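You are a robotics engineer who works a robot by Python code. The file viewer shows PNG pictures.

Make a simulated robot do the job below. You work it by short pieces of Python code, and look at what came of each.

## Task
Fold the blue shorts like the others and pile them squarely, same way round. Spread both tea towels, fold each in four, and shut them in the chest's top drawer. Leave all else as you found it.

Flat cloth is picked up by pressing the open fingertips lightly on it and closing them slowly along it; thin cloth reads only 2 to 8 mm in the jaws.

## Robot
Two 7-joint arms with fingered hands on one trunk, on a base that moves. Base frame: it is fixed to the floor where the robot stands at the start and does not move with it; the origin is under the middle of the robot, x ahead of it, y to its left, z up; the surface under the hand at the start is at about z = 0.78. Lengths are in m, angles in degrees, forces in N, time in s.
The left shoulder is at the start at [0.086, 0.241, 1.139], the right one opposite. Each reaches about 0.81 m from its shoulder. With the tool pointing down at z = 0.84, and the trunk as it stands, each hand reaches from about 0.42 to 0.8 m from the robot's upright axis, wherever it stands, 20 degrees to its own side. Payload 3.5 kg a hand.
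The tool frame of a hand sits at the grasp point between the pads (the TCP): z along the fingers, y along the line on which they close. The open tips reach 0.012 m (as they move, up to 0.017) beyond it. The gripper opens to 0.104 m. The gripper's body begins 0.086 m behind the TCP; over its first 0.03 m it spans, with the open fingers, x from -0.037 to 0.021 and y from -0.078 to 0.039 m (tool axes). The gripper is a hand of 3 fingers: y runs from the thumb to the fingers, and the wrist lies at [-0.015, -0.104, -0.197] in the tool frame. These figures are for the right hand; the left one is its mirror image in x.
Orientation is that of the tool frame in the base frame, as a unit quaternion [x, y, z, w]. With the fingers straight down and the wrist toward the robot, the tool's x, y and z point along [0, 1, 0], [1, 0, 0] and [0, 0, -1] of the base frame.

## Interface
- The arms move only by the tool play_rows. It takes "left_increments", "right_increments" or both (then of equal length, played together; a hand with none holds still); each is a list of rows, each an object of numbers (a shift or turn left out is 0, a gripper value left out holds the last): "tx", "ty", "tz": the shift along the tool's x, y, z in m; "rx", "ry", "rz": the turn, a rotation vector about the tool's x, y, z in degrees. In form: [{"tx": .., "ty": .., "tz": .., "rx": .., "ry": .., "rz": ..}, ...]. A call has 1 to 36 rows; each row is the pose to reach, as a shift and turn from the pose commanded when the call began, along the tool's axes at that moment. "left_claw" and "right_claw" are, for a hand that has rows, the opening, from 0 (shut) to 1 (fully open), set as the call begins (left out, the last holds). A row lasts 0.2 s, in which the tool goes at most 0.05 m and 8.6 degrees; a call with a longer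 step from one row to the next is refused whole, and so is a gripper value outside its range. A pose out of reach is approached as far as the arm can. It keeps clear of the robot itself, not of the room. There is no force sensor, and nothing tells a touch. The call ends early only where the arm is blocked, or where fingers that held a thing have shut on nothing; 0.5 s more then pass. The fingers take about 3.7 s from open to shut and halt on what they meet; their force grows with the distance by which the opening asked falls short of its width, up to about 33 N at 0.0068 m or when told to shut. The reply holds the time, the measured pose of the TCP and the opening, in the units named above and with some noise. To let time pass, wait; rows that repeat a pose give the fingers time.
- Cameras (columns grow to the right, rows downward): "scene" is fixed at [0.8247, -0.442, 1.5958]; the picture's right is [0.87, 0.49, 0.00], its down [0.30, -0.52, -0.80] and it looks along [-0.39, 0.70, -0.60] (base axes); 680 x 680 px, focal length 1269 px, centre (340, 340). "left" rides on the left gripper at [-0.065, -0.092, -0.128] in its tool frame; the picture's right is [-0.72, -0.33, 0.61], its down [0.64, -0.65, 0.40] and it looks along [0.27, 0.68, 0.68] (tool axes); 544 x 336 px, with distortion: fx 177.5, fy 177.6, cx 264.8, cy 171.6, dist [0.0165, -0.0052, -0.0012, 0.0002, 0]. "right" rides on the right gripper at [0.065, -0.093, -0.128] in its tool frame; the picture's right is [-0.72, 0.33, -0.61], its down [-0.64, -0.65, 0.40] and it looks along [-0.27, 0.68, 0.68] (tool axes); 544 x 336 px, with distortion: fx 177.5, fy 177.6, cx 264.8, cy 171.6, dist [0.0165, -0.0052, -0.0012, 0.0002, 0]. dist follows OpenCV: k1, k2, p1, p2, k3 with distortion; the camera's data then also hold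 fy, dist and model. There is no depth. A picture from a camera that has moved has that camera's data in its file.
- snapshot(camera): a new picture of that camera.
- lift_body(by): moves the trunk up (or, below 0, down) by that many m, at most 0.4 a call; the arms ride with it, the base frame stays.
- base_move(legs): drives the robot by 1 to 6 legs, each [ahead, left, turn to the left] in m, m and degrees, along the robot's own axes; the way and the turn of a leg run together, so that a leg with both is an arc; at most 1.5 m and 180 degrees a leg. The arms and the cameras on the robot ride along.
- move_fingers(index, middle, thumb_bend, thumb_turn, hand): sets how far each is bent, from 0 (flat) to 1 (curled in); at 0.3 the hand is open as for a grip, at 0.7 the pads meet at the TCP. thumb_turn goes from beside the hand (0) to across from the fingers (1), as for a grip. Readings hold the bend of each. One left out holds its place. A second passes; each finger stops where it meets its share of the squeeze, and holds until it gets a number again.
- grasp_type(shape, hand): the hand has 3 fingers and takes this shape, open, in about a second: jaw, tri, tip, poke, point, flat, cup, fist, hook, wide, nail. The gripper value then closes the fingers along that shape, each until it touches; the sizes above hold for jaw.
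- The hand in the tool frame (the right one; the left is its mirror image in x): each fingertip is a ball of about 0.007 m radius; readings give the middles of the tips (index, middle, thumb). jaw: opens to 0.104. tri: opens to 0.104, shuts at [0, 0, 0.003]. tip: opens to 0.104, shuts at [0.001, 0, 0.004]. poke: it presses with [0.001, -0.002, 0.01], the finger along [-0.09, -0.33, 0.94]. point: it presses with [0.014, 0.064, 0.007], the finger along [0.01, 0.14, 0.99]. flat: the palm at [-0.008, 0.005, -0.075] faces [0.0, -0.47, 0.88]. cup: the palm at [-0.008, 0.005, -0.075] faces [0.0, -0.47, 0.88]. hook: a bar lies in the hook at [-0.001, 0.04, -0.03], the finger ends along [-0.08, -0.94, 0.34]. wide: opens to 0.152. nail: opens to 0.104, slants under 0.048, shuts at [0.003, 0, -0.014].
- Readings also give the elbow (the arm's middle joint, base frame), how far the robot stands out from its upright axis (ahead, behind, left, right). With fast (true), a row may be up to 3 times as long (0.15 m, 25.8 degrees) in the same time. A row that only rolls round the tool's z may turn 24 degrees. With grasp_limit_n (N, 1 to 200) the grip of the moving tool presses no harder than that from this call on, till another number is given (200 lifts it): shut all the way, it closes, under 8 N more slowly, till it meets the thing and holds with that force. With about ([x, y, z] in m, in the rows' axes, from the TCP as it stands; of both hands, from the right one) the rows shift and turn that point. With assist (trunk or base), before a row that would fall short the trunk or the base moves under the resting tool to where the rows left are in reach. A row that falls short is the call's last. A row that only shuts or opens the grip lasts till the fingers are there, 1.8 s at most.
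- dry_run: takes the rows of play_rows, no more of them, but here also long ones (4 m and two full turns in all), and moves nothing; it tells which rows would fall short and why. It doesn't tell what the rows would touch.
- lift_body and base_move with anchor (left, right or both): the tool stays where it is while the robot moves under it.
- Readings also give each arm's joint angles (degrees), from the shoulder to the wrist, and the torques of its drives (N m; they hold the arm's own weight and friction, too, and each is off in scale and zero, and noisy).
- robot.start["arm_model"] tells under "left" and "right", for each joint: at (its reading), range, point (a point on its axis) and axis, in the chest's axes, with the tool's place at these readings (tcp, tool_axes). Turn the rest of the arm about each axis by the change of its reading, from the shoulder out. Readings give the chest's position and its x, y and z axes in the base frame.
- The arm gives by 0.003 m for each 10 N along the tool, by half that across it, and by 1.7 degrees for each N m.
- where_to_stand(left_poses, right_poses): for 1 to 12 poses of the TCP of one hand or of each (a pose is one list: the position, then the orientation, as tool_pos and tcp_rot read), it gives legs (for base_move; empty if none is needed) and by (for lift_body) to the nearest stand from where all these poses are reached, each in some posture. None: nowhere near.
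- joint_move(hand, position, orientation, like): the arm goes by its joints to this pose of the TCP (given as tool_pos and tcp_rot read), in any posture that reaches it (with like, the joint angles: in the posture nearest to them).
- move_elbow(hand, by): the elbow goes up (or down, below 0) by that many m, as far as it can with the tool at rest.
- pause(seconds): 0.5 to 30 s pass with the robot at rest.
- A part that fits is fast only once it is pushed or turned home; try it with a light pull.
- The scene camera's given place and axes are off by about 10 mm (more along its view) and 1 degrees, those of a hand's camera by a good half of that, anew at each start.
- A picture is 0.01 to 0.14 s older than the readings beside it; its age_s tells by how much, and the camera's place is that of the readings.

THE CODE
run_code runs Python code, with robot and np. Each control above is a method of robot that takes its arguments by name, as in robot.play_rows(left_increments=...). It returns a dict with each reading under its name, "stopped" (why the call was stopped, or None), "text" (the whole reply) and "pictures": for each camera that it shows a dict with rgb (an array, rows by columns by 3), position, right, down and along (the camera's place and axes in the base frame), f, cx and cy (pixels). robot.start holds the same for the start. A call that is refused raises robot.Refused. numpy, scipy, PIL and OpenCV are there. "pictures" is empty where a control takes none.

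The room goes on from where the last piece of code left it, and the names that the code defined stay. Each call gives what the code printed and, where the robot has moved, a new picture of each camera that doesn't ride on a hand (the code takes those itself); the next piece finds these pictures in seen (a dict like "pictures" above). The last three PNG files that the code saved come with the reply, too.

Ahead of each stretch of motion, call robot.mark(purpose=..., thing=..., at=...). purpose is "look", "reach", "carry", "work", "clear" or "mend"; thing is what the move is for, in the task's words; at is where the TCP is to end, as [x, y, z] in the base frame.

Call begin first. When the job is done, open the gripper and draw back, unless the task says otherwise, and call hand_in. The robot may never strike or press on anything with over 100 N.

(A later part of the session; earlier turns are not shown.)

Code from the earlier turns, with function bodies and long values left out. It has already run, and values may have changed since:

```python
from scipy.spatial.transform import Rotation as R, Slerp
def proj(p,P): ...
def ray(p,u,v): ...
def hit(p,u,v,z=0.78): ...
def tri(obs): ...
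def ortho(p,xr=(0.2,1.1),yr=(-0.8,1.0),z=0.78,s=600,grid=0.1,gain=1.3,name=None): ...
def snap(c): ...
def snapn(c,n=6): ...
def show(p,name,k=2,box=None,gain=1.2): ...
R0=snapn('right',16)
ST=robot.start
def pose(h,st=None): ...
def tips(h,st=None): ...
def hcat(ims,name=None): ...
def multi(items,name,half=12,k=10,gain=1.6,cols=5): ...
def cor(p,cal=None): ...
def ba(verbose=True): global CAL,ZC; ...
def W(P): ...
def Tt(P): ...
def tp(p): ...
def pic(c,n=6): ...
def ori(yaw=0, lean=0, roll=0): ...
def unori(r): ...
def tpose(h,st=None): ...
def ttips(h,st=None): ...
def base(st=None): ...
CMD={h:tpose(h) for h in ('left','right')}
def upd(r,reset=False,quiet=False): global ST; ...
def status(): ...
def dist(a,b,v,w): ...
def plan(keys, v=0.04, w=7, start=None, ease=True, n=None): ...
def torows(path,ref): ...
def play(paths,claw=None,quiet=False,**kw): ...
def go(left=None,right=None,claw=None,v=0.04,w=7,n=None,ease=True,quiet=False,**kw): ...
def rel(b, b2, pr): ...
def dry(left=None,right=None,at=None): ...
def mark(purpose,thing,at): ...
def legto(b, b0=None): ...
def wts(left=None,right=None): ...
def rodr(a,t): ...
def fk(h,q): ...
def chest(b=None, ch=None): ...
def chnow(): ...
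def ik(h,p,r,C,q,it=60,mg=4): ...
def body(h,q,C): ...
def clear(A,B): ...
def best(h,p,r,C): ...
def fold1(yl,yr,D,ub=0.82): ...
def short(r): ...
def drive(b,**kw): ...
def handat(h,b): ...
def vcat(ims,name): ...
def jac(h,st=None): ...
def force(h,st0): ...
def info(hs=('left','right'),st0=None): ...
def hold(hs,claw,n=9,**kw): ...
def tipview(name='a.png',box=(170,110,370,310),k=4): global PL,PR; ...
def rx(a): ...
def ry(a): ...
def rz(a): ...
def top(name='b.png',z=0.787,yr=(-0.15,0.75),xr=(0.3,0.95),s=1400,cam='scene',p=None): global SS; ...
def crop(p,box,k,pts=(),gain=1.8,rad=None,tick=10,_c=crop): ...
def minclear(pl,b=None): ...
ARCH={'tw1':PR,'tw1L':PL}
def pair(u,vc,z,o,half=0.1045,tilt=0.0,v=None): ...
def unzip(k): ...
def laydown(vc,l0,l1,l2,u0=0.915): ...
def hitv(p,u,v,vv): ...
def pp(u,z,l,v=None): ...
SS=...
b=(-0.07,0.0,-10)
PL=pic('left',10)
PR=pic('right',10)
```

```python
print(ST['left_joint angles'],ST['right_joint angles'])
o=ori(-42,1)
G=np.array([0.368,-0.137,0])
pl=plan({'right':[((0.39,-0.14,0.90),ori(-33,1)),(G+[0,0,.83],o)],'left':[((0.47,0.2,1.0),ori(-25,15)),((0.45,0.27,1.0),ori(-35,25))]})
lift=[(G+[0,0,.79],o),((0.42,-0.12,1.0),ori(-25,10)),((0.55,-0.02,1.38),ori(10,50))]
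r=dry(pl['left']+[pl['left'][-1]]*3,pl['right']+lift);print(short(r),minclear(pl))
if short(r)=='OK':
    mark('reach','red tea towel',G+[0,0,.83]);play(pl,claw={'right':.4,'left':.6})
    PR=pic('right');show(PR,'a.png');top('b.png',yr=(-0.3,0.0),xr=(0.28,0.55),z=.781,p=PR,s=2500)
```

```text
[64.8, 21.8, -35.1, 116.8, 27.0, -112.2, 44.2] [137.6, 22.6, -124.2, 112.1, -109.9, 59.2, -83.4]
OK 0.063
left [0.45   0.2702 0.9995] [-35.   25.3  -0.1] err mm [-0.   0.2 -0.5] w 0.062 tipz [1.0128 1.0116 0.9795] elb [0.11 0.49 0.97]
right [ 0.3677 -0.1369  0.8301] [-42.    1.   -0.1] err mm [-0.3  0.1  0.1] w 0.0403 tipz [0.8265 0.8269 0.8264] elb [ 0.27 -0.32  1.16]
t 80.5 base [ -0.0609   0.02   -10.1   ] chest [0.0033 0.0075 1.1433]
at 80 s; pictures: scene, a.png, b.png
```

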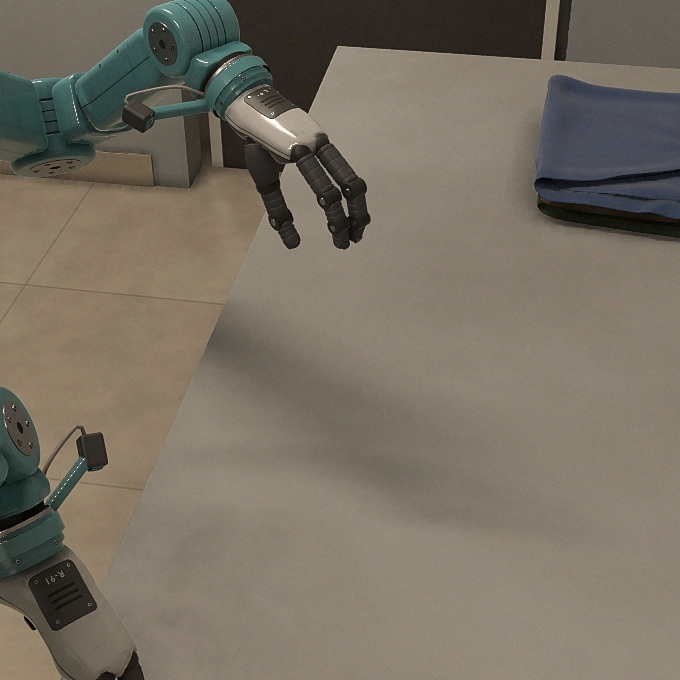

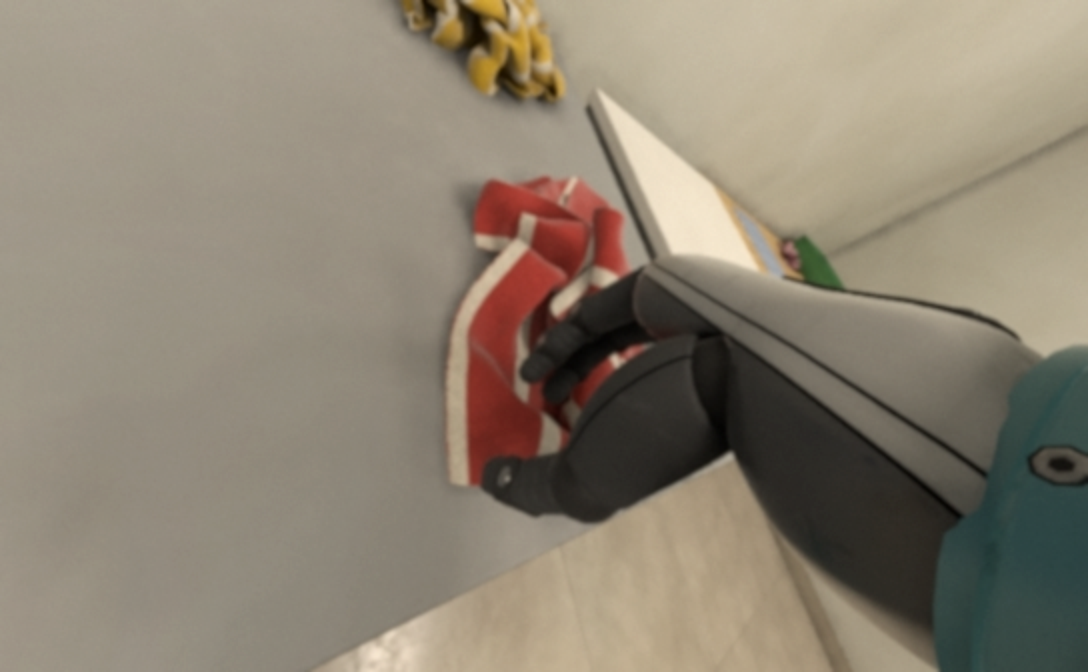

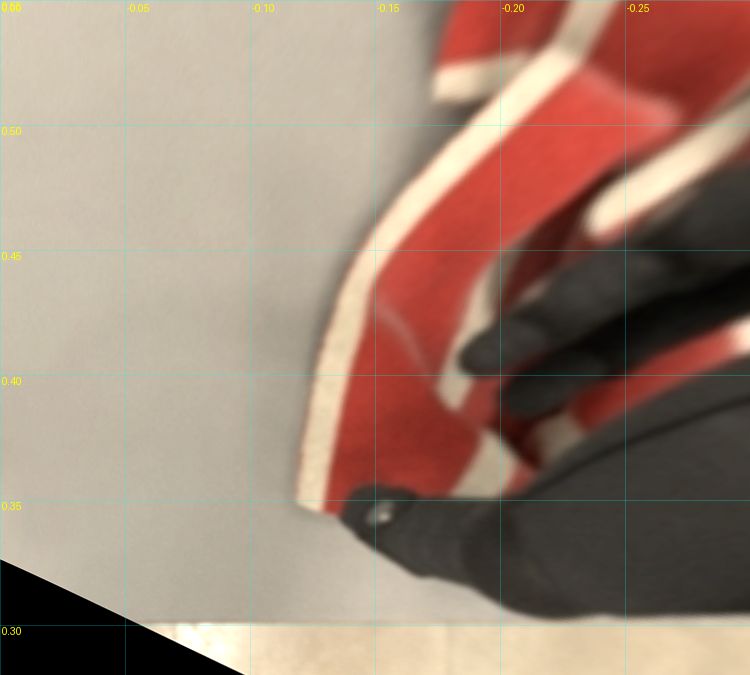

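```python
def pinch(spec,thing,z=0.7895,n=8,emin=0.001):
    # spec: {hand:(xy,ori)}; down onto the cloth, then close along it
    h0=list(spec)[0];mark('reach',thing,np.r_[spec[h0][0][:2],z])
    play(plan({h:[(np.r_[g[:2],z+.011],o,.02),(np.r_[g[:2],z],o,.006)] for h,(g,o) in spec.items()}),quiet=True);info(list(spec))
    if min(tpose(h)[0][2]-CMD[h][0][2] for h in spec)>emin:
        mark('work',thing,np.r_[spec[h0][0][:2],z]);hold(list(spec),0,n=n);info(list(spec));return True
    return False
G=np.array([0.371,-0.140,0])
pinch({'right':(G,o)},'red tea towel')
tipview()
```

```text
right cmdz 0.7895 err [-0.4  0.7  3.1] w 0.0405 tips [[27.8, 4.1], [28.1, 3.7], [-28.1, 3.2]] low [0.7819 0.7823 0.782 ] F 
  right cmdz 0.7895 err [0.2 0.6 3.8] w 0.0 tips [[2.9, 5.0], [1.9, 4.8], [-8.7, 4.6]] low [0.7814 0.7815 0.7816] F
at 86 s; pictures: scene, a.png
```

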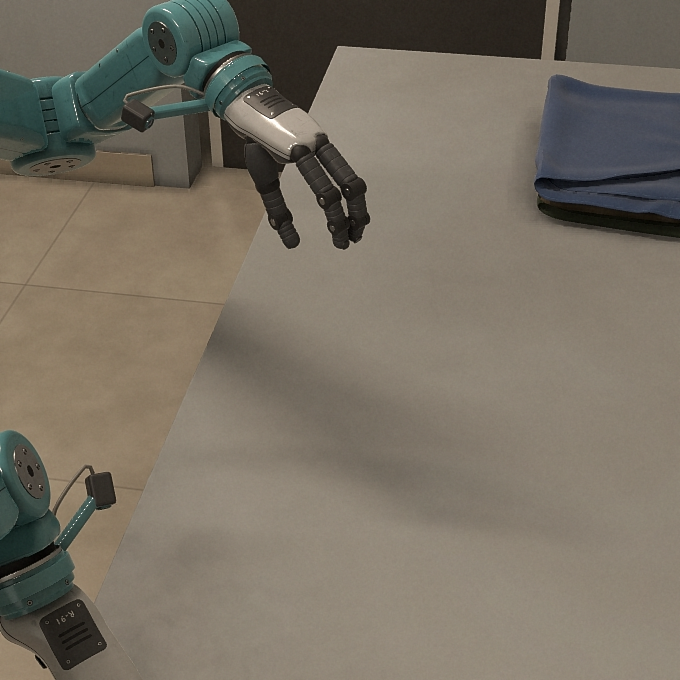

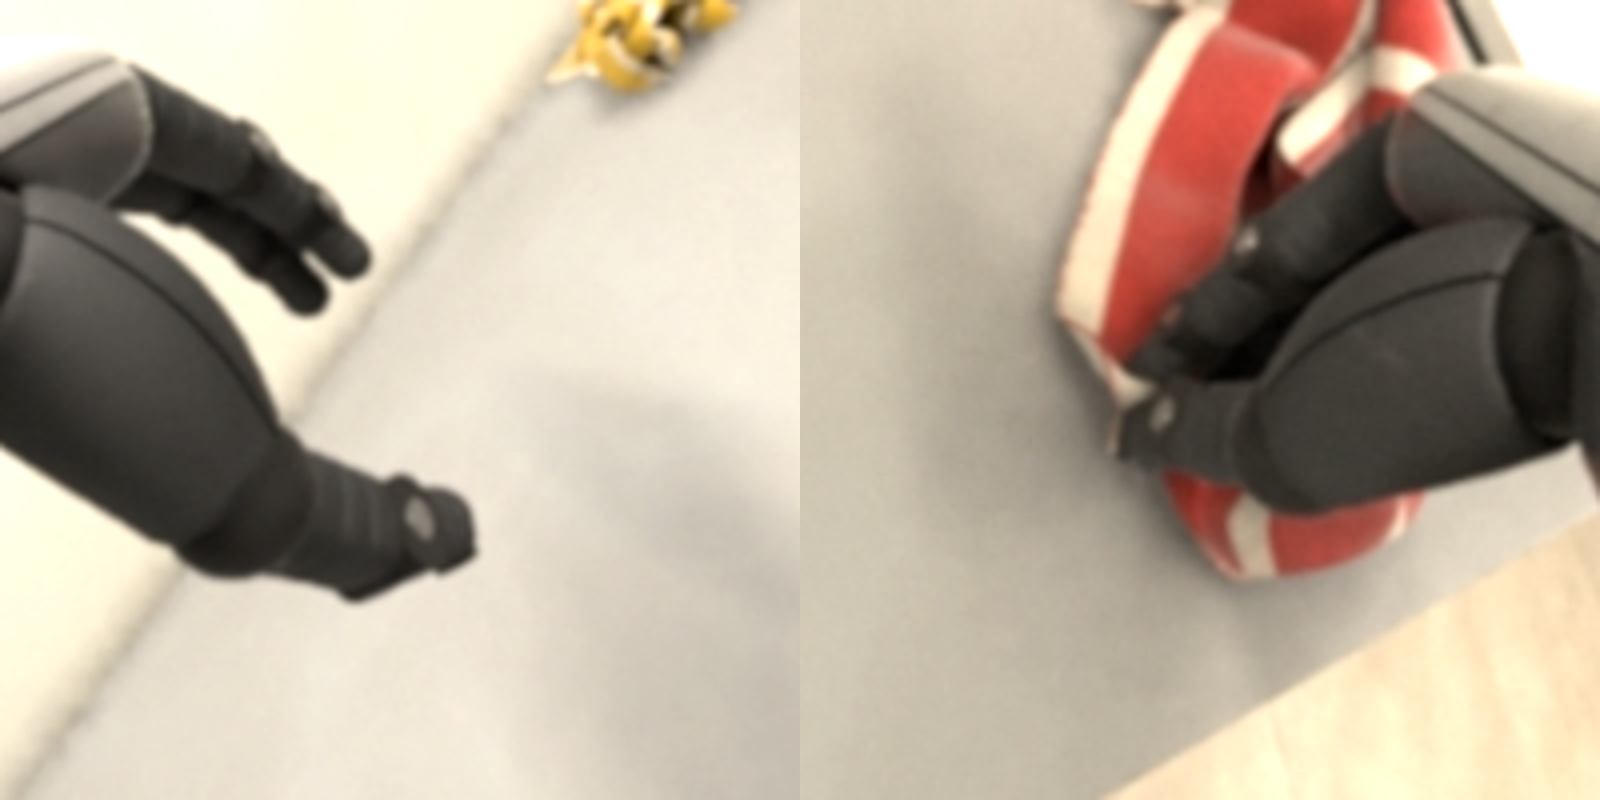

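```python
lift=[(G+[0.003,0,.82],o,.015),((0.43,-0.14,1.0),ori(-28,12)),((0.54,-0.02,1.36),ori(10,50))]
pl=plan({'right':lift},v=0.04)
print(short(dry(None,pl['right'])),minclear(pl))
mark('work','red tea towel',lift[-1][0]);play(pl)
def views(ks=1.6):
    global PL,PR,SS
    PL=pic('left');PR=pic('right');SS=pic('scene')
    vcat([crop(p,(0,0,544,336),2,gain=1.3,tick=20) for p in (PL,PR)],'a.png')
views()
```

```text
OK 0.256
left [0.4499 0.27   0.9996] [-35.   25.2  -0.1] err mm [-0.1  0.  -0.4] w 0.062 tipz [1.0128 1.0116 0.9797] elb [0.11 0.49 0.97]
right [ 0.5402 -0.0203  1.3608] [10.  50.   0.2] err mm [ 0.2 -0.3  0.8] w 0.0 tipz [1.3598 1.3591 1.3519] elb [ 0.2  -0.31  1.34]
t 89.8 base [ -0.0609   0.02   -10.1   ] chest [0.003  0.0076 1.1439]
at 96 s; pictures: scene, a.png
```

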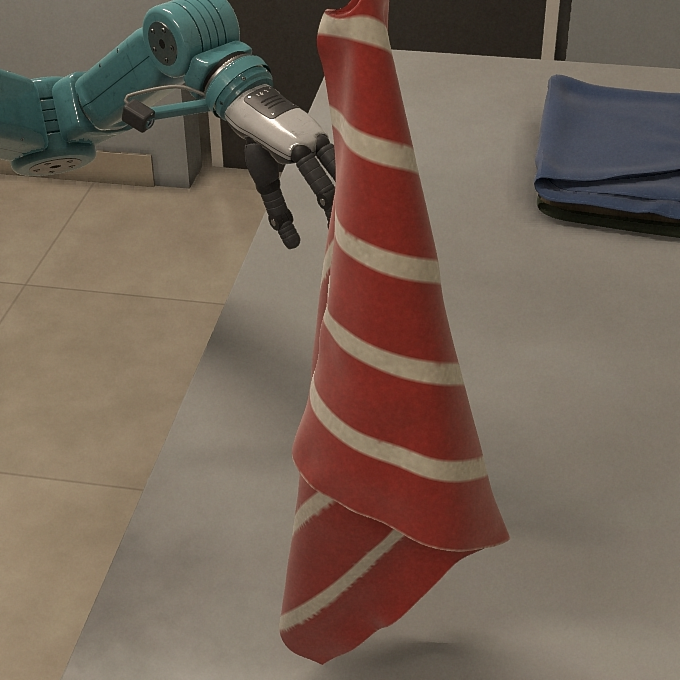

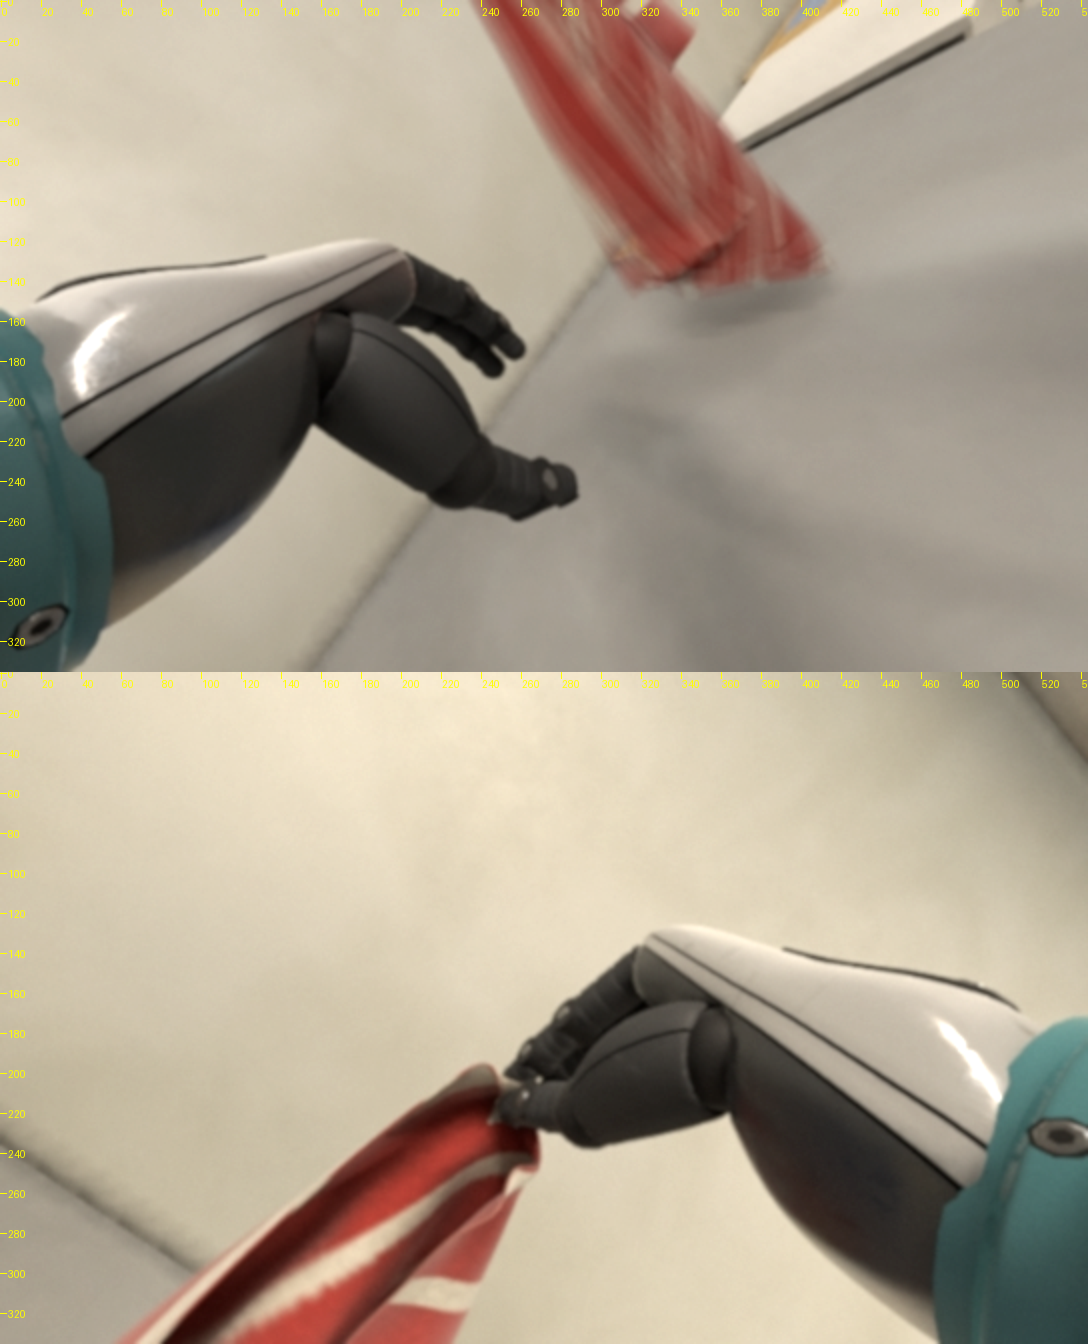

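```python
PL=pic('left',1);SS=pic('scene',1);PL2=pic('left',1)
print(np.abs(PL['rgb'].astype(int)-PL2['rgb']).mean())
crop(PL,(220,0,440,170),6,gain=1.5).save('a.png');crop(SS,(260,380,540,680),3,gain=1.8,tick=20).save('b.png')
print(tp(PL)['position'])
```

```text
2.0876900239262373
[0.2971 0.2955 1.07  ]
at 96 s; pictures: a.png, b.png
```

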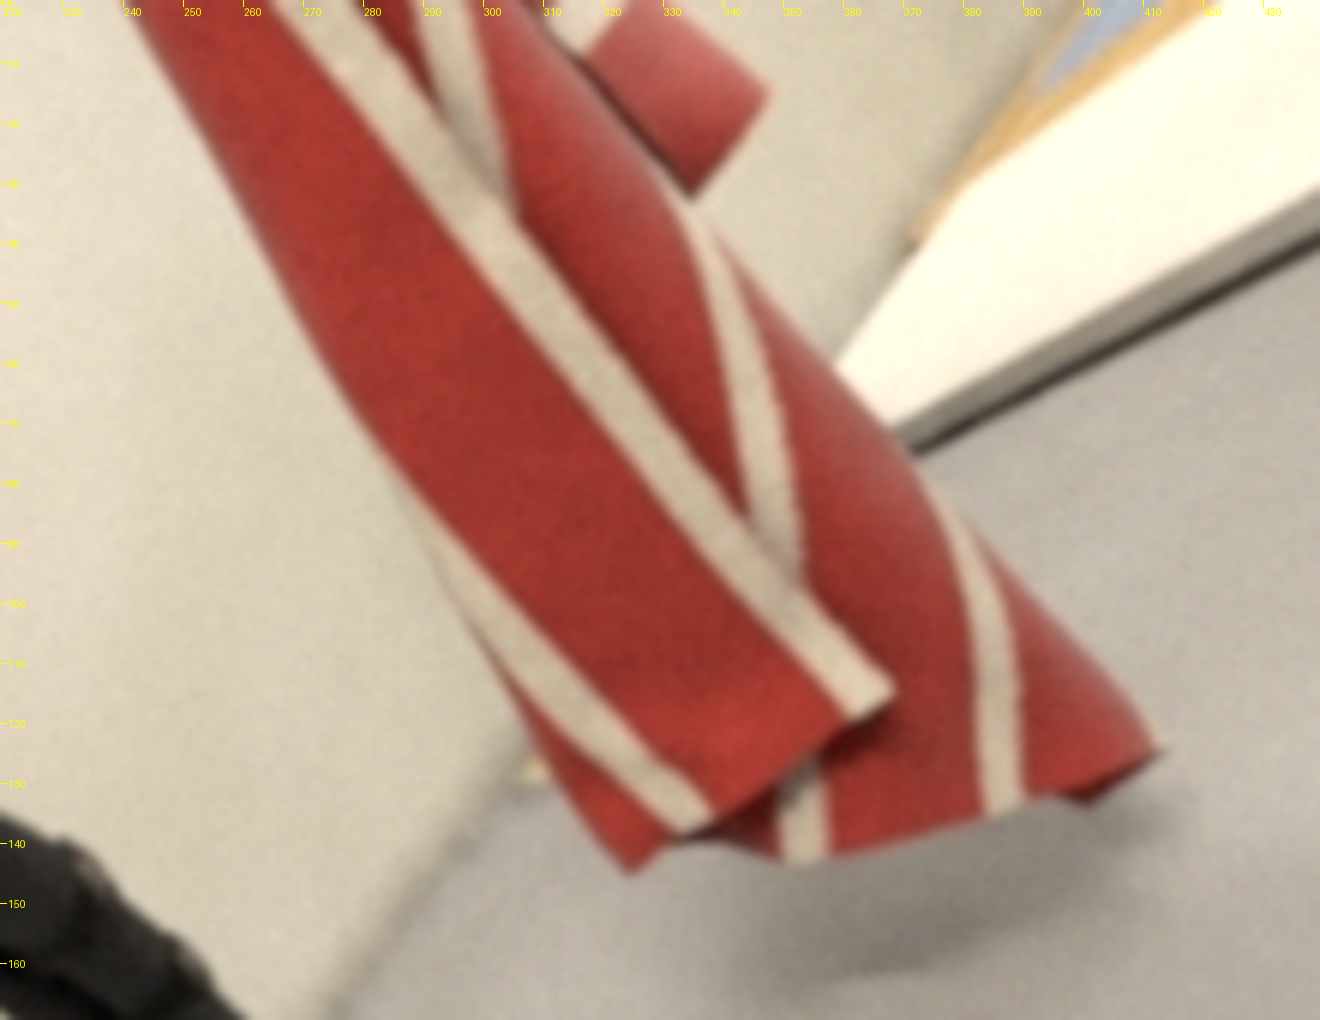

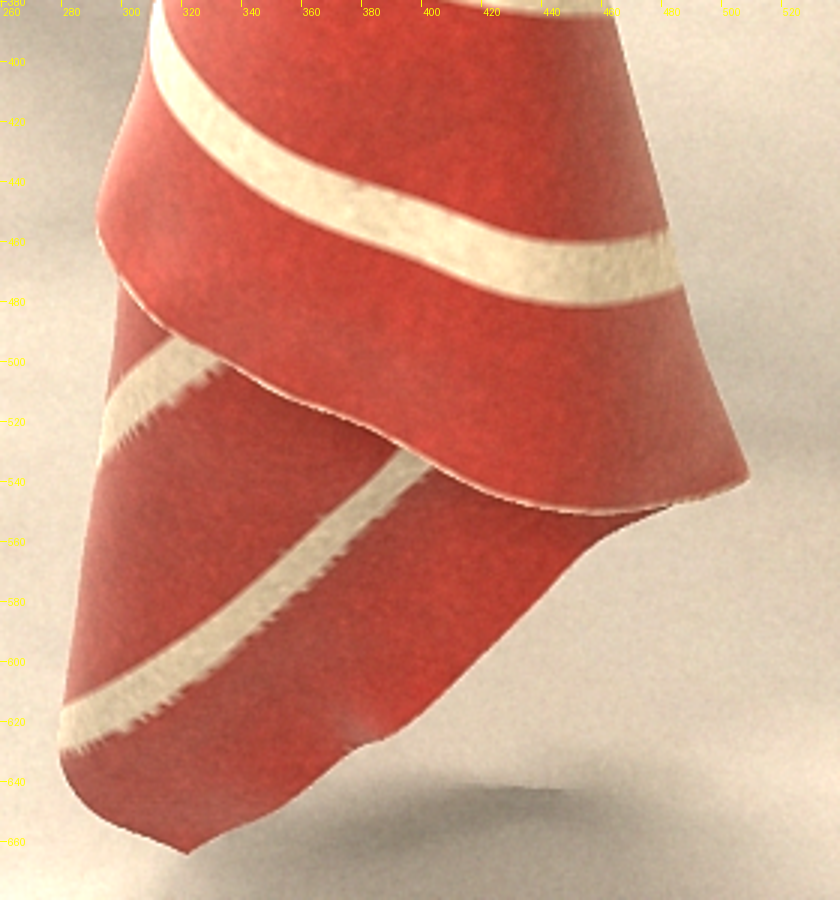

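```python
l,s=tp(PL),tp(SS);A=ttips('right').mean(0)
B,e=tri([(l,347.5,15),(s,292,455)]);print('B',B,e,np.linalg.norm(B-A))
C_,e=tri([(l,400.5,134),(s,322,664)]);print('C',C_,e,np.linalg.norm(C_-A))
X,e=tri([(l,413,124.5),(s,279.5,628)]);print('X',X,e,np.linalg.norm(X-A))
d=ray(l,369,114)
for t in (0.3,0.33,0.36,0.39,0.42):
    P=l['position']+d*t;print(t,P,np.linalg.norm(P-A),proj(s,P))
d=ray(l,324.5,145)
for t in (0.36,0.39,0.42,0.45):
    P=l['position']+d*t;print(t,P,np.linalg.norm(P-A),proj(s,P))
```

```text
B [ 0.4998 -0.0697  1.0448] [array([ 0.4, -0.3]), array([ 0.9, -0.4])] 0.3188700451094907
C [ 0.5107 -0.04    0.7996] [array([ 0.3, -0.1]), array([ 0.5, -0.2])] 0.5585828760322035
X [ 0.476  -0.0303  0.8244] [array([ 0.9, -0.3]), array([ 1.6, -0.5])] 0.5368354149914943
0.3 [0.4569 0.0774 0.9399] 0.43729831402690755 [281.4103 425.4409]
0.33 [0.4728 0.0556 0.9269] 0.44260602671627786 [295.8344 457.8023]
0.36 [0.4888 0.0338 0.9139] 0.4498559484105606 [310.5989 490.9272]
0.39 [0.5048 0.012  0.9009] 0.458956047737863 [325.7159 524.8429]
0.42 [ 0.5208 -0.0099  0.8878] 0.46979882203976864 [341.1981 559.5782]
0.36 [0.5509 0.0927 0.9148] 0.4566996017779397 [399.4948 449.6018]
0.39 [0.5721 0.0758 0.9019] 0.4662207828496105 [422.2405 478.3647]
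0.42 [0.5932 0.0589 0.889 ] 0.47744016426949104 [445.3738 507.6179]
0.45 [0.6143 0.042  0.8761] 0.4902411677475215 [468.9049 537.374 ]
at 96 s; pictures: none, as the robot has not moved
```

```python
def ondist(p,u,v,A,D):
    d=ray(p,u,v);o=p['position']-A;b=o@d;q=b*b-(o@o-D*D)
    return p['position']+d*(-b+np.sqrt(q))
for uv,sd in (((300,475),.02),((330,496),.04),((400,529),.08),((460,550),.12),((509,540),.16)):
    print(uv,ondist(s,*uv,A,np.hypot(.3175,sd-.03)))
def shake(alpha,beta=0,h='left'):
    # fingers point along heading alpha, beta below level; the pinch is upright
    a,b=np.radians(alpha),np.radians(beta);z=np.array([np.cos(a)*np.cos(b),np.sin(a)*np.cos(b),-np.sin(b)])
    y=np.array([-np.sin(a),np.cos(a),0])*(1 if h=='left' else -1)
    return R.from_matrix(np.stack([np.cross(y,z),y,z],1))
def smooth(a,b,n):
    t=np.arange(1,n+1)/n;t=t-np.sin(2*np.pi*t)/(2*np.pi);S=Slerp([0,1],R.concatenate([a[1],b[1]]))
    return [(a[0]+(np.array(b[0])-a[0])*x,S(min(1,x))) for x in t]
H=((0.58,-0.17,1.36),ori(-48,52))
pl={'right':smooth(CMD['right'],H,14)}
pre=((0.45,-0.06,1.05),shake(-52,10))
pl['left']=plan({'left':[((0.45,0.13,1.03),Slerp([0,1],R.concatenate([CMD['left'][1],pre[1]]))(0.5)),pre]},n=14)['left']
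print(len(pl['left']),minclear(pl))
nx={'left':[((0.525,-0.17,1.06),shake(-52,10)),((0.55,0.0,1.2),shake(-40,30)),((0.62,0.16,1.32),ori(-15,45))],'right':[H,((0.60,-0.16,1.34),ori(-55,50)),((0.62,-0.14,1.32),ori(-70,45))]}
r=dry(pl['left']+nx['left'],pl['right']+nx['right']);print(short(r))
```

```text
(300, 475) [ 0.5093 -0.0929  1.0493]
(330, 496) [ 0.5324 -0.1121  1.0527]
(400, 529) [ 0.5802 -0.1414  1.061 ]
(460, 550) [ 0.6173 -0.1561  1.0648]
(509, 540) [ 0.6448 -0.1243  1.0457]
14 0.169
l row 6, 7, 8, 9, 10, 11, 12, 13, 14, 15, 16, 17 (row 6: joint 4 at its end (1 is at the shoulder); short by 0.01 m and 3.0 degrees || r row 16, 17 (row 16: joint 2 at its end (1 is at the shoulder); short by 0.007 m and 2.0 degrees; no clear posture reaches the las
at 96 s; pictures: scene
```

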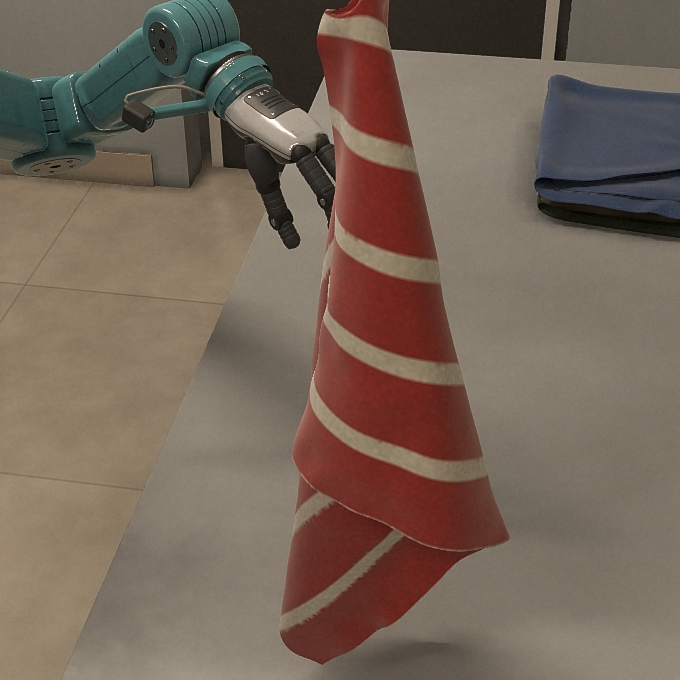

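```python
def epi(p1,uv1,p2,curve):
    cv=np.array(curve,float);t=np.linspace(0,len(cv)-1,200);pts=np.stack([np.interp(t,np.arange(len(cv)),cv[:,i]) for i in (0,1)],1)
    o=[(tri([(p1,*uv1),(p2,*q)]),q) for q in pts];b=min(o,key=lambda x:np.abs(x[0][1]).sum());return b[0][0],b[1],b[0][1]
print(epi(l,(335,32),s,[(292,455),(300,475),(315,488),(330,496),(360,513),(400,529),(440,548)]))
print(epi(l,(329,0.5),s,[(292,455),(300,430),(310,400),(313,370),(322,320)]))
WR={'left':np.array([.015,-.104,-.197]),'right':np.array([-.015,-.104,-.197])}
def wplan(h,keys,**kw):
    # plan in terms of the wrist point, give TCP rows
    st={h:(CMD[h][0]+CMD[h][1].apply(WR[h]),CMD[h][1])}
    pl=plan({h:[(np.array(k[0])+k[1].apply(WR[h]),k[1])+tuple(k[2:]) for k in keys]},start=st,**kw)[h]
    return [(p-r.apply(WR[h]),r) for p,r in pl]
for al,be in ((-20,10),(-30,10),(-30,30),(-20,35)):
    o=shake(al,be);G=np.array([0.515,-0.083,1.062]);pre=G-o.apply([0,0,0.09])
    P=wplan('left',[(pre,o)],v=0.035,w=6.5)
    r=dry(P+[(G,o),((0.52,-0.02,1.16),o),((0.58,0.16,1.3),ori(-15,45))],None)
    print(al,be,len(P),short(r),minclear({'left':P}));print(np.round([p for p,_ in P[::3]],2).tolist())
```

```text
(array([ 0.5557, -0.1081,  1.0353]), array([367.6382, 516.0553]), [array([ 0., -0.]), array([ 0.1, -0. ])])
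(array([ 0.5091, -0.0633,  1.0815]), array([307.6884, 406.9347]), [array([-0.,  0.]), array([-0.,  0.])])
-20 10 19 l row 5, 6, 7, 8, 9, 10, 11, 12, 13, 14, 15, 16, 17, 18, 19, 20 (row 5: joint 4 at its end (1 is at the shoulder); short by 0.017 m 0.157
[[0.45, 0.26, 1.0], [0.46, 0.18, 1.03], [0.46, 0.12, 1.05], [0.47, 0.06, 1.07], [0.46, 0.02, 1.08], [0.45, -0.02, 1.08], [0.43, -0.05, 1.08]]
-30 10 18 l row 5, 6, 7, 8, 9, 10, 11, 12, 13, 14, 15, 16, 17, 18, 19 (row 5: joint 4 at its end (1 is at the shoulder); short by 0.017 m and 0.167
[[0.45, 0.26, 1.0], [0.45, 0.18, 1.02], [0.46, 0.12, 1.05], [0.46, 0.06, 1.07], [0.46, 0.02, 1.08], [0.44, -0.02, 1.08]]
-30 30 17 l row 5, 6, 7, 8, 9, 10, 11, 12, 13, 14, 15, 16, 17, 18 (row 5: joint 4 at its end (1 is at the shoulder); short by 0.011 m and 3.0 0.107
[[0.45, 0.26, 1.0], [0.46, 0.19, 1.03], [0.46, 0.12, 1.06], [0.47, 0.07, 1.08], [0.46, 0.01, 1.1], [0.45, -0.04, 1.11]]
-20 35 18 l row 6, 7, 8, 9, 10, 11, 15, 16, 17, 18, 19, 20 (row 6: joint 4 at its end (1 is at the shoulder); short by 0.023 m and 7.0 degree 0.113
[[0.45, 0.26, 1.0], [0.46, 0.19, 1.04], [0.47, 0.13, 1.06], [0.48, 0.07, 1.09], [0.47, 0.02, 1.1], [0.45, -0.03, 1.11]]
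at 96 s; pictures: scene
```

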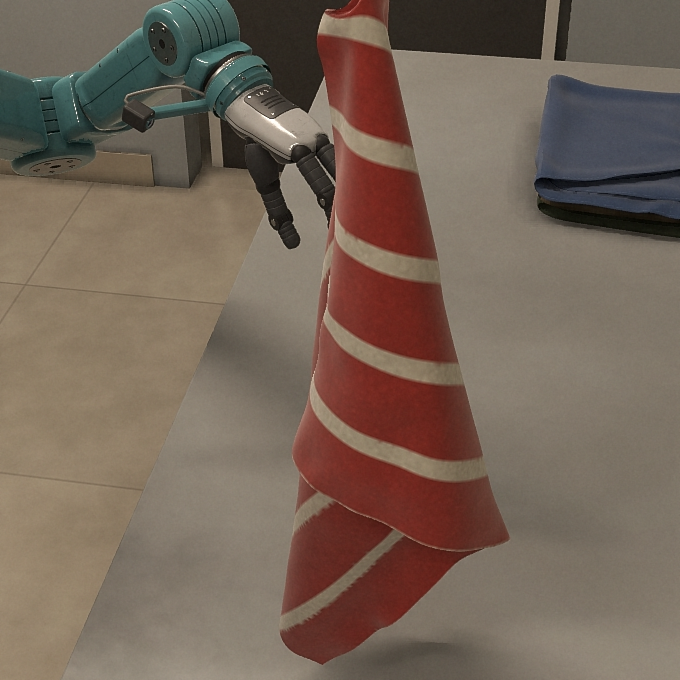

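```python
def via(h,w,o): return (np.array(w)-o.apply(WR[h]),o)
def mix(a,b,t): return Slerp([0,1],R.concatenate([a,b]))(t)
o0=CMD['left'][1];print(CMD['left'][0]+o0.apply(WR['left']),ST['left_joint angles'])
res={}
for al,be in ((-30,10),(-30,25),(-38,10)):
    o=shake(al,be);G=np.array([0.518,-0.078,1.062]);pre=G-o.apply([0,0,0.08])
    K=[via('left',(0.36,0.24,1.14),mix(o0,o,0.2)),via('left',(0.31,0.07,1.15),mix(o0,o,0.55)),(pre,o)]
    P=wplan('left',K,v=0.04,w=7.5)
    r=dry(P+[(G,o),((0.56,-0.02,1.16),mix(o,ori(-15,45),.3)),((0.60,0.16,1.3),ori(-15,45))],None);res[al,be]=P
    print(al,be,len(P),short(r),minclear({'left':P}));print(np.round([p for p,_ in P[::2]],2).tolist())
```

```text
[0.3132 0.3841 1.1346] [3.5, 53.3, 29.8, 132.4, 73.3, -65.7, -1.0]
-30 10 17 OK 0.149
[[0.46, 0.25, 1.0], [0.5, 0.18, 1.02], [0.52, 0.11, 1.04], [0.52, 0.04, 1.07], [0.51, -0.01, 1.09], [0.5, -0.03, 1.11], [0.49, -0.05, 1.11], [0.47, -0.05, 1.09], [0.45, -0.04, 1.08]]
-30 25 16 OK 0.122
[[0.46, 0.25, 1.0], [0.5, 0.18, 1.02], [0.52, 0.11, 1.03], [0.52, 0.05, 1.05], [0.51, -0.0, 1.07], [0.49, -0.03, 1.08], [0.48, -0.04, 1.09], [0.46, -0.04, 1.1]]
-38 10 17 OK 0.15
[[0.46, 0.25, 1.0], [0.5, 0.18, 1.02], [0.52, 0.11, 1.04], [0.52, 0.03, 1.06], [0.5, -0.02, 1.09], [0.49, -0.04, 1.1], [0.48, -0.05, 1.1], [0.47, -0.04, 1.09], [0.46, -0.03, 1.08]]
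at 96 s; pictures: scene
```

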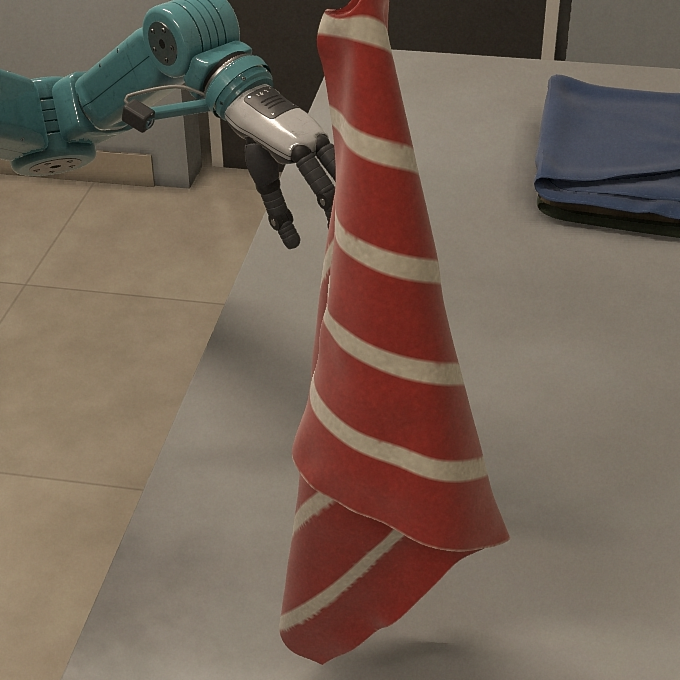

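```python
Dl=np.array([0.085,-0.045,0]);o=shake(-30,12);G=np.array([0.518,-0.078,1.062])+Dl;pre=G-o.apply([0,0,0.085])
K=[((0.50,0.13,1.0),mix(o0,o,0.15)),((0.495,-0.02,1.04),mix(o0,o,0.55)),(pre,o)]
pl=plan({'left':K},v=0.04,w=7.5);n=len(pl['left'])
pl['right']=smooth(CMD['right'],(CMD['right'][0]+Dl,CMD['right'][1]),n)
nx={'left':[(G,o),((0.62,-0.04,1.16),mix(o,ori(-15,45),.3)),((0.60,0.10,1.3),ori(-15,45))],'right':[pl['right'][-1],((0.62,-0.13,1.34),ori(-25,45)),((0.60,-0.19,1.3),ori(-60,40))]}
r=dry(pl['left']+nx['left'],pl['right']+nx['right']);print(n,short(r),minclear(pl))
r=dry(pl['left']+[(G,o)],pl['right']+[pl['right'][-1]]);print(short(r))
if short(r)=='OK':
    mark('reach','red tea towel',pre);play(pl,claw={'left':.5})
    PL=pic('left',1);SS=pic('scene',1);crop(PL,(120,0,460,336),4,gain=1.5,pts=[],tick=20).save('a.png')
```

```text
18 r row 21 (row 21: joint 2 at its end (1 is at the shoulder); short by 0.015 m and 7.0 degrees; no clear posture reaches the last po 0.151
OK
left [ 0.5306 -0.0814  1.0797] [ 60.6  -0.6 -78. ] err mm [-0.4  0.   0. ] w 0.05 tipz [1.0841 1.0684 1.0785] elb [0.27 0.15 0.94]
right [ 0.6252 -0.0651  1.3595] [10.  50.   0.4] err mm [ 0.2 -0.1 -0.5] w 0.0 tipz [1.3585 1.3578 1.3506] elb [ 0.22 -0.3   1.31]
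t 99.7 base [ -0.0609   0.02   -10.1   ] chest [0.003  0.0075 1.1439]
at 100 s; pictures: scene, a.png
```

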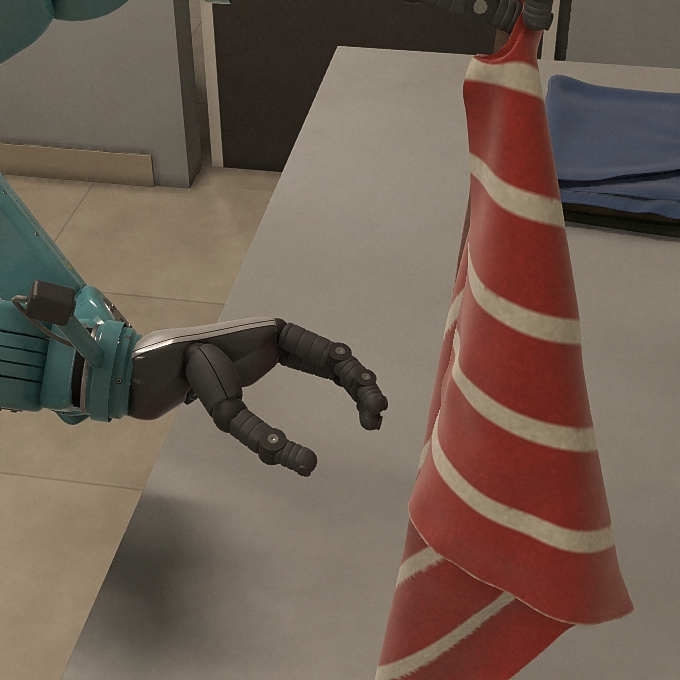

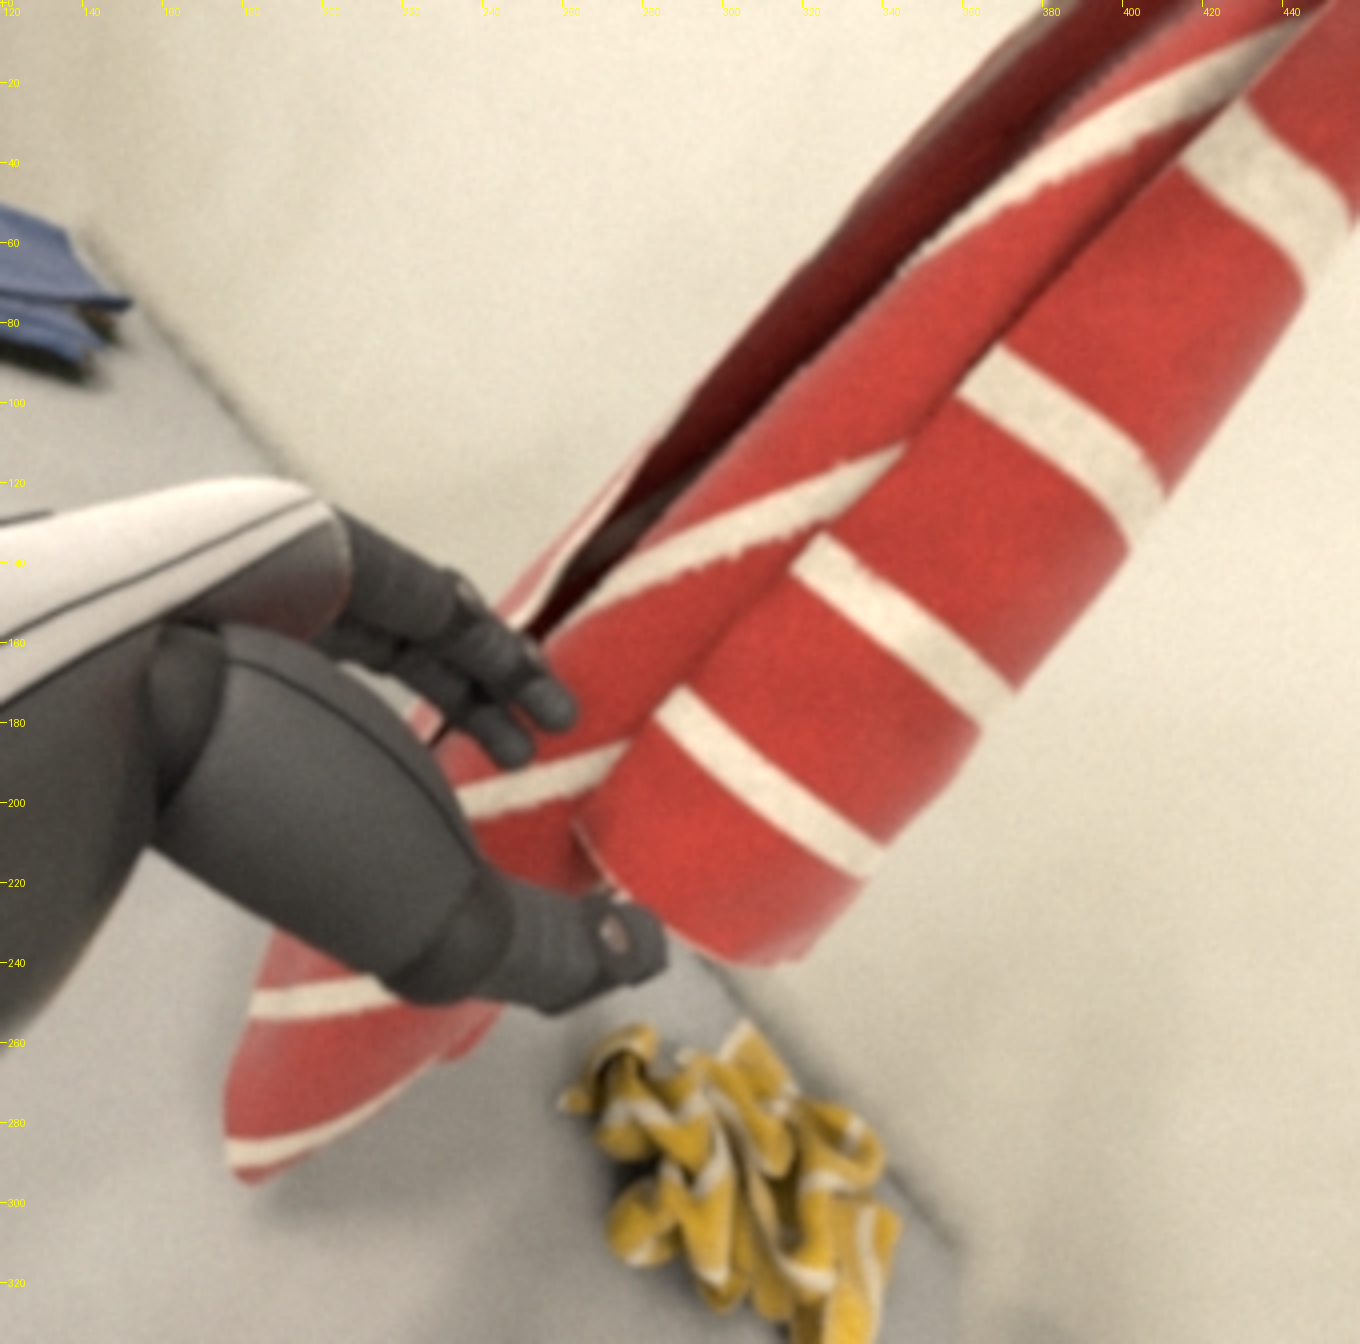

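```python
l,s=tp(PL),tp(SS)
crop(SS,(390,300,520,600),4,gain=1.8,tick=20).save('a.png')
B,e=tri([(l,262.5,204),(s,408.5,512)]);print('B',B,e)
print('edge',epi(l,(290,171),s,[(408.5,512),(420,478),(431,440),(434,420)]))
print('bottom',epi(l,(285,230),s,[(408.5,512),(415,530),(430,545),(455,565),(490,585),(530,607)]))
print('bottom2',epi(l,(305,241),s,[(408.5,512),(415,530),(430,545),(455,565),(490,585),(530,607),(580,624)]))
print('stripe on the fold behind',epi(l,(258,157),s,[(452,300),(445,335),(432,420),(420,470),(408,530)]))
print(ttips('left'))
```

```text
B [ 0.5833 -0.0811  1.0339] [array([-0.8, 10. ]), array([  8.1, -18.5])]
edge (array([ 0.5923, -0.0724,  1.0963]), array([434., 420.]), [array([-0.3,  4.1]), array([ 1.8, -7.8])])
bottom (array([ 0.5838, -0.1154,  1.0446]), array([410.9497, 518.7839]), [array([ 0., -0.]), array([-0. ,  0.1])])
bottom2 (array([ 0.6139, -0.1433,  1.038 ]), array([454.6231, 564.6985]), [array([ 0. , -0.4]), array([-0.4,  0.6])])
stripe on the fold behind (array([ 0.5888, -0.0259,  1.0839]), array([437.8794, 381.5578]), [array([-0. ,  0.1]), array([ 0. , -0.2])])
[[ 0.5519 -0.0553  1.0841]
 [ 0.5488 -0.0538  1.0684]
 [ 0.517  -0.1111  1.0785]]
at 100 s; pictures: a.png
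```

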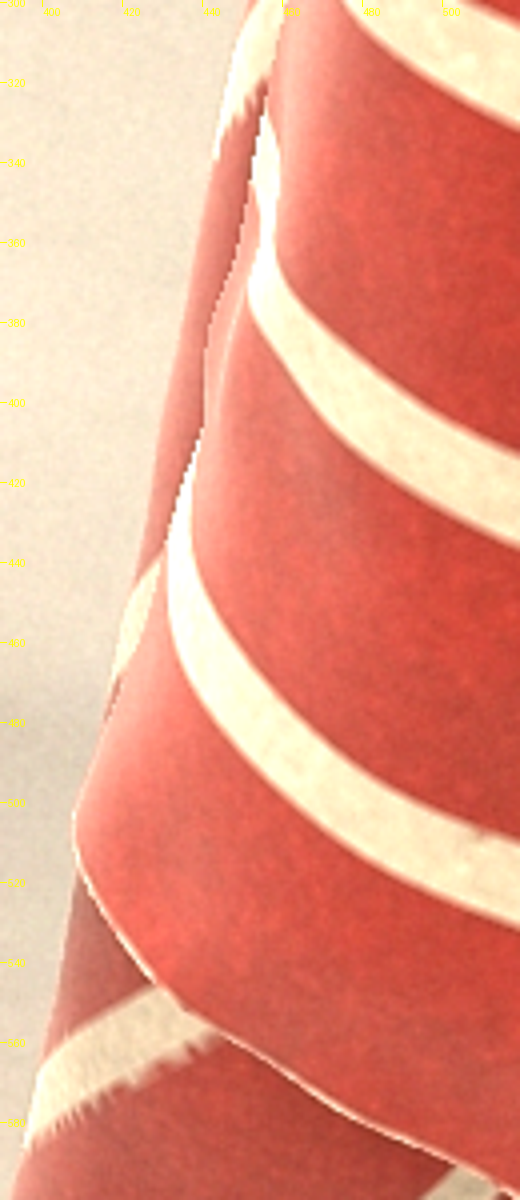

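```python
print('B',epi(l,(262.5,204),s,[(408,505),(412,490),(417,478),(425,455),(431,438)]))
print('stripe1 top',tri([(l,290,171),(s,440,406)]),'stripe1 bot',epi(l,(283,178),s,[(440,406),(436,420),(431,438),(425,455)]))
print('stripe2 top',tri([(l,325,133),(s,456,323)]))
print('X stripe lower edge at flap edge',epi(l,(270,194),s,[(418,472),(424,455),(431,438)]))
print('X stripe low',epi(l,(240,204),s,[(418,472),(424,455),(431,438)]))
for uv in ((176,285),(181,295)): print(tri([(l,*uv),(s,378,675)]))
crop(PL,(225,150,325,250),12,gain=1.5).save('a.png')
```

```text
B (array([ 0.5834, -0.073 ,  1.0449]), array([418.8492, 472.6834]), [array([-0. ,  0.1]), array([ 0. , -0.1])])
stripe1 top (array([ 0.5944, -0.0691,  1.0993]), [array([-0. ,  0.3]), array([ 0.1, -0.5])]) stripe1 bot (array([ 0.5924, -0.0686,  1.0872]), array([436.1407, 419.5075]), [array([-0.,  0.]), array([ 0., -0.])])
stripe2 top (array([ 0.601 , -0.0674,  1.1598]), [array([ 0.2, -1.7]), array([-0.1,  3.1])])
X stripe lower edge at flap edge (array([ 0.5867, -0.0709,  1.0613]), array([425.2312, 452.0101]), [array([-0.,  0.]), array([ 0., -0.])])
X stripe low (array([ 0.5799, -0.0494,  1.0213]), array([418., 472.]), [array([ 0.2, -1.3]), array([-1.1,  2.4])])
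(array([ 0.5584, -0.0603,  0.8221]), [array([-0.2,  0.6]), array([ 0.8, -0.7])])
(array([ 0.5561, -0.0761,  0.8355]), [array([ 1.4, -3.6]), array([-5.2,  4.2])])
at 100 s; pictures: a.png
```

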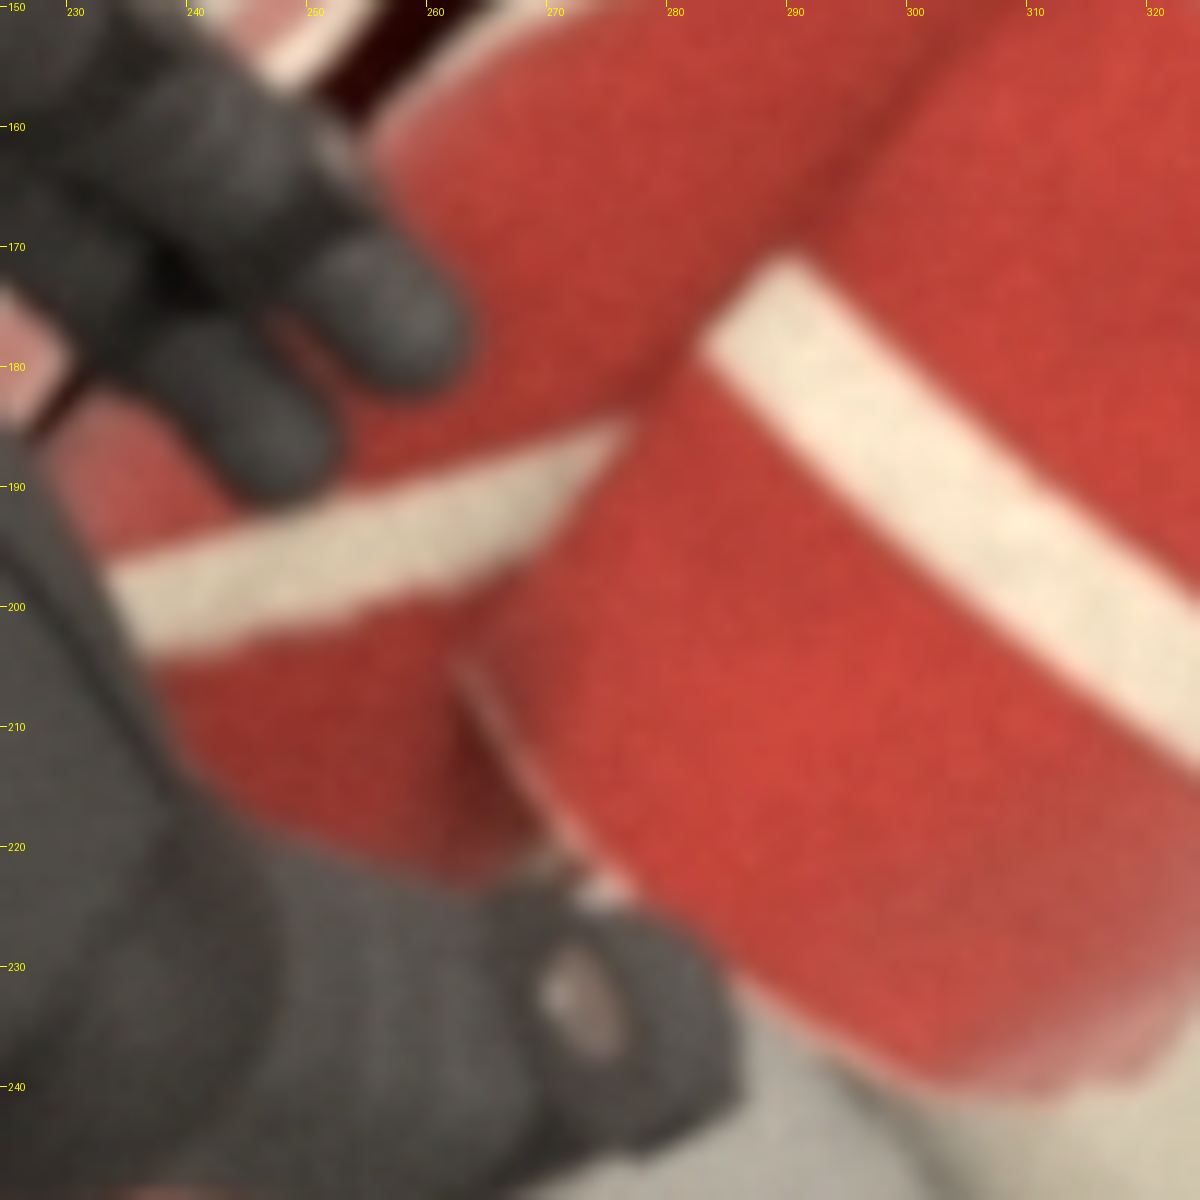

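```python
o=shake(-42,10)
K=[((0.561,-0.078,1.069),shake(-36,11)),((0.584,-0.083,1.066),o),((0.593,-0.104,1.066),o)]
pl=plan({'left':K},v=0.014);print(short(dry(pl['left'],None)))
mark('reach','red tea towel',K[-1][0]);play(pl)
PL=pic('left',1);SS=pic('scene',1);hcat([crop(PL,(190,120,350,280),5,gain=1.5,tick=20),crop(SS,(340,360,600,620),3,gain=1.8,tick=20)],'a.png')
```

```text
OK
left [ 0.5935 -0.1037  1.0659] [ 49.4  -1.4 -79.9] err mm [ 0.5  0.3 -0.1] w 0.05 tipz [1.0704 1.0546 1.0649] elb [0.29 0.18 0.95]
right [ 0.6252 -0.065   1.3595] [10.  50.   0.4] err mm [ 0.2  0.  -0.5] w 0.0 tipz [1.3585 1.3578 1.3506] elb [ 0.22 -0.3   1.31]
t 101.8 base [ -0.0609   0.02   -10.1   ] chest [0.0032 0.0076 1.1437]
at 103 s; pictures: scene, a.png
```

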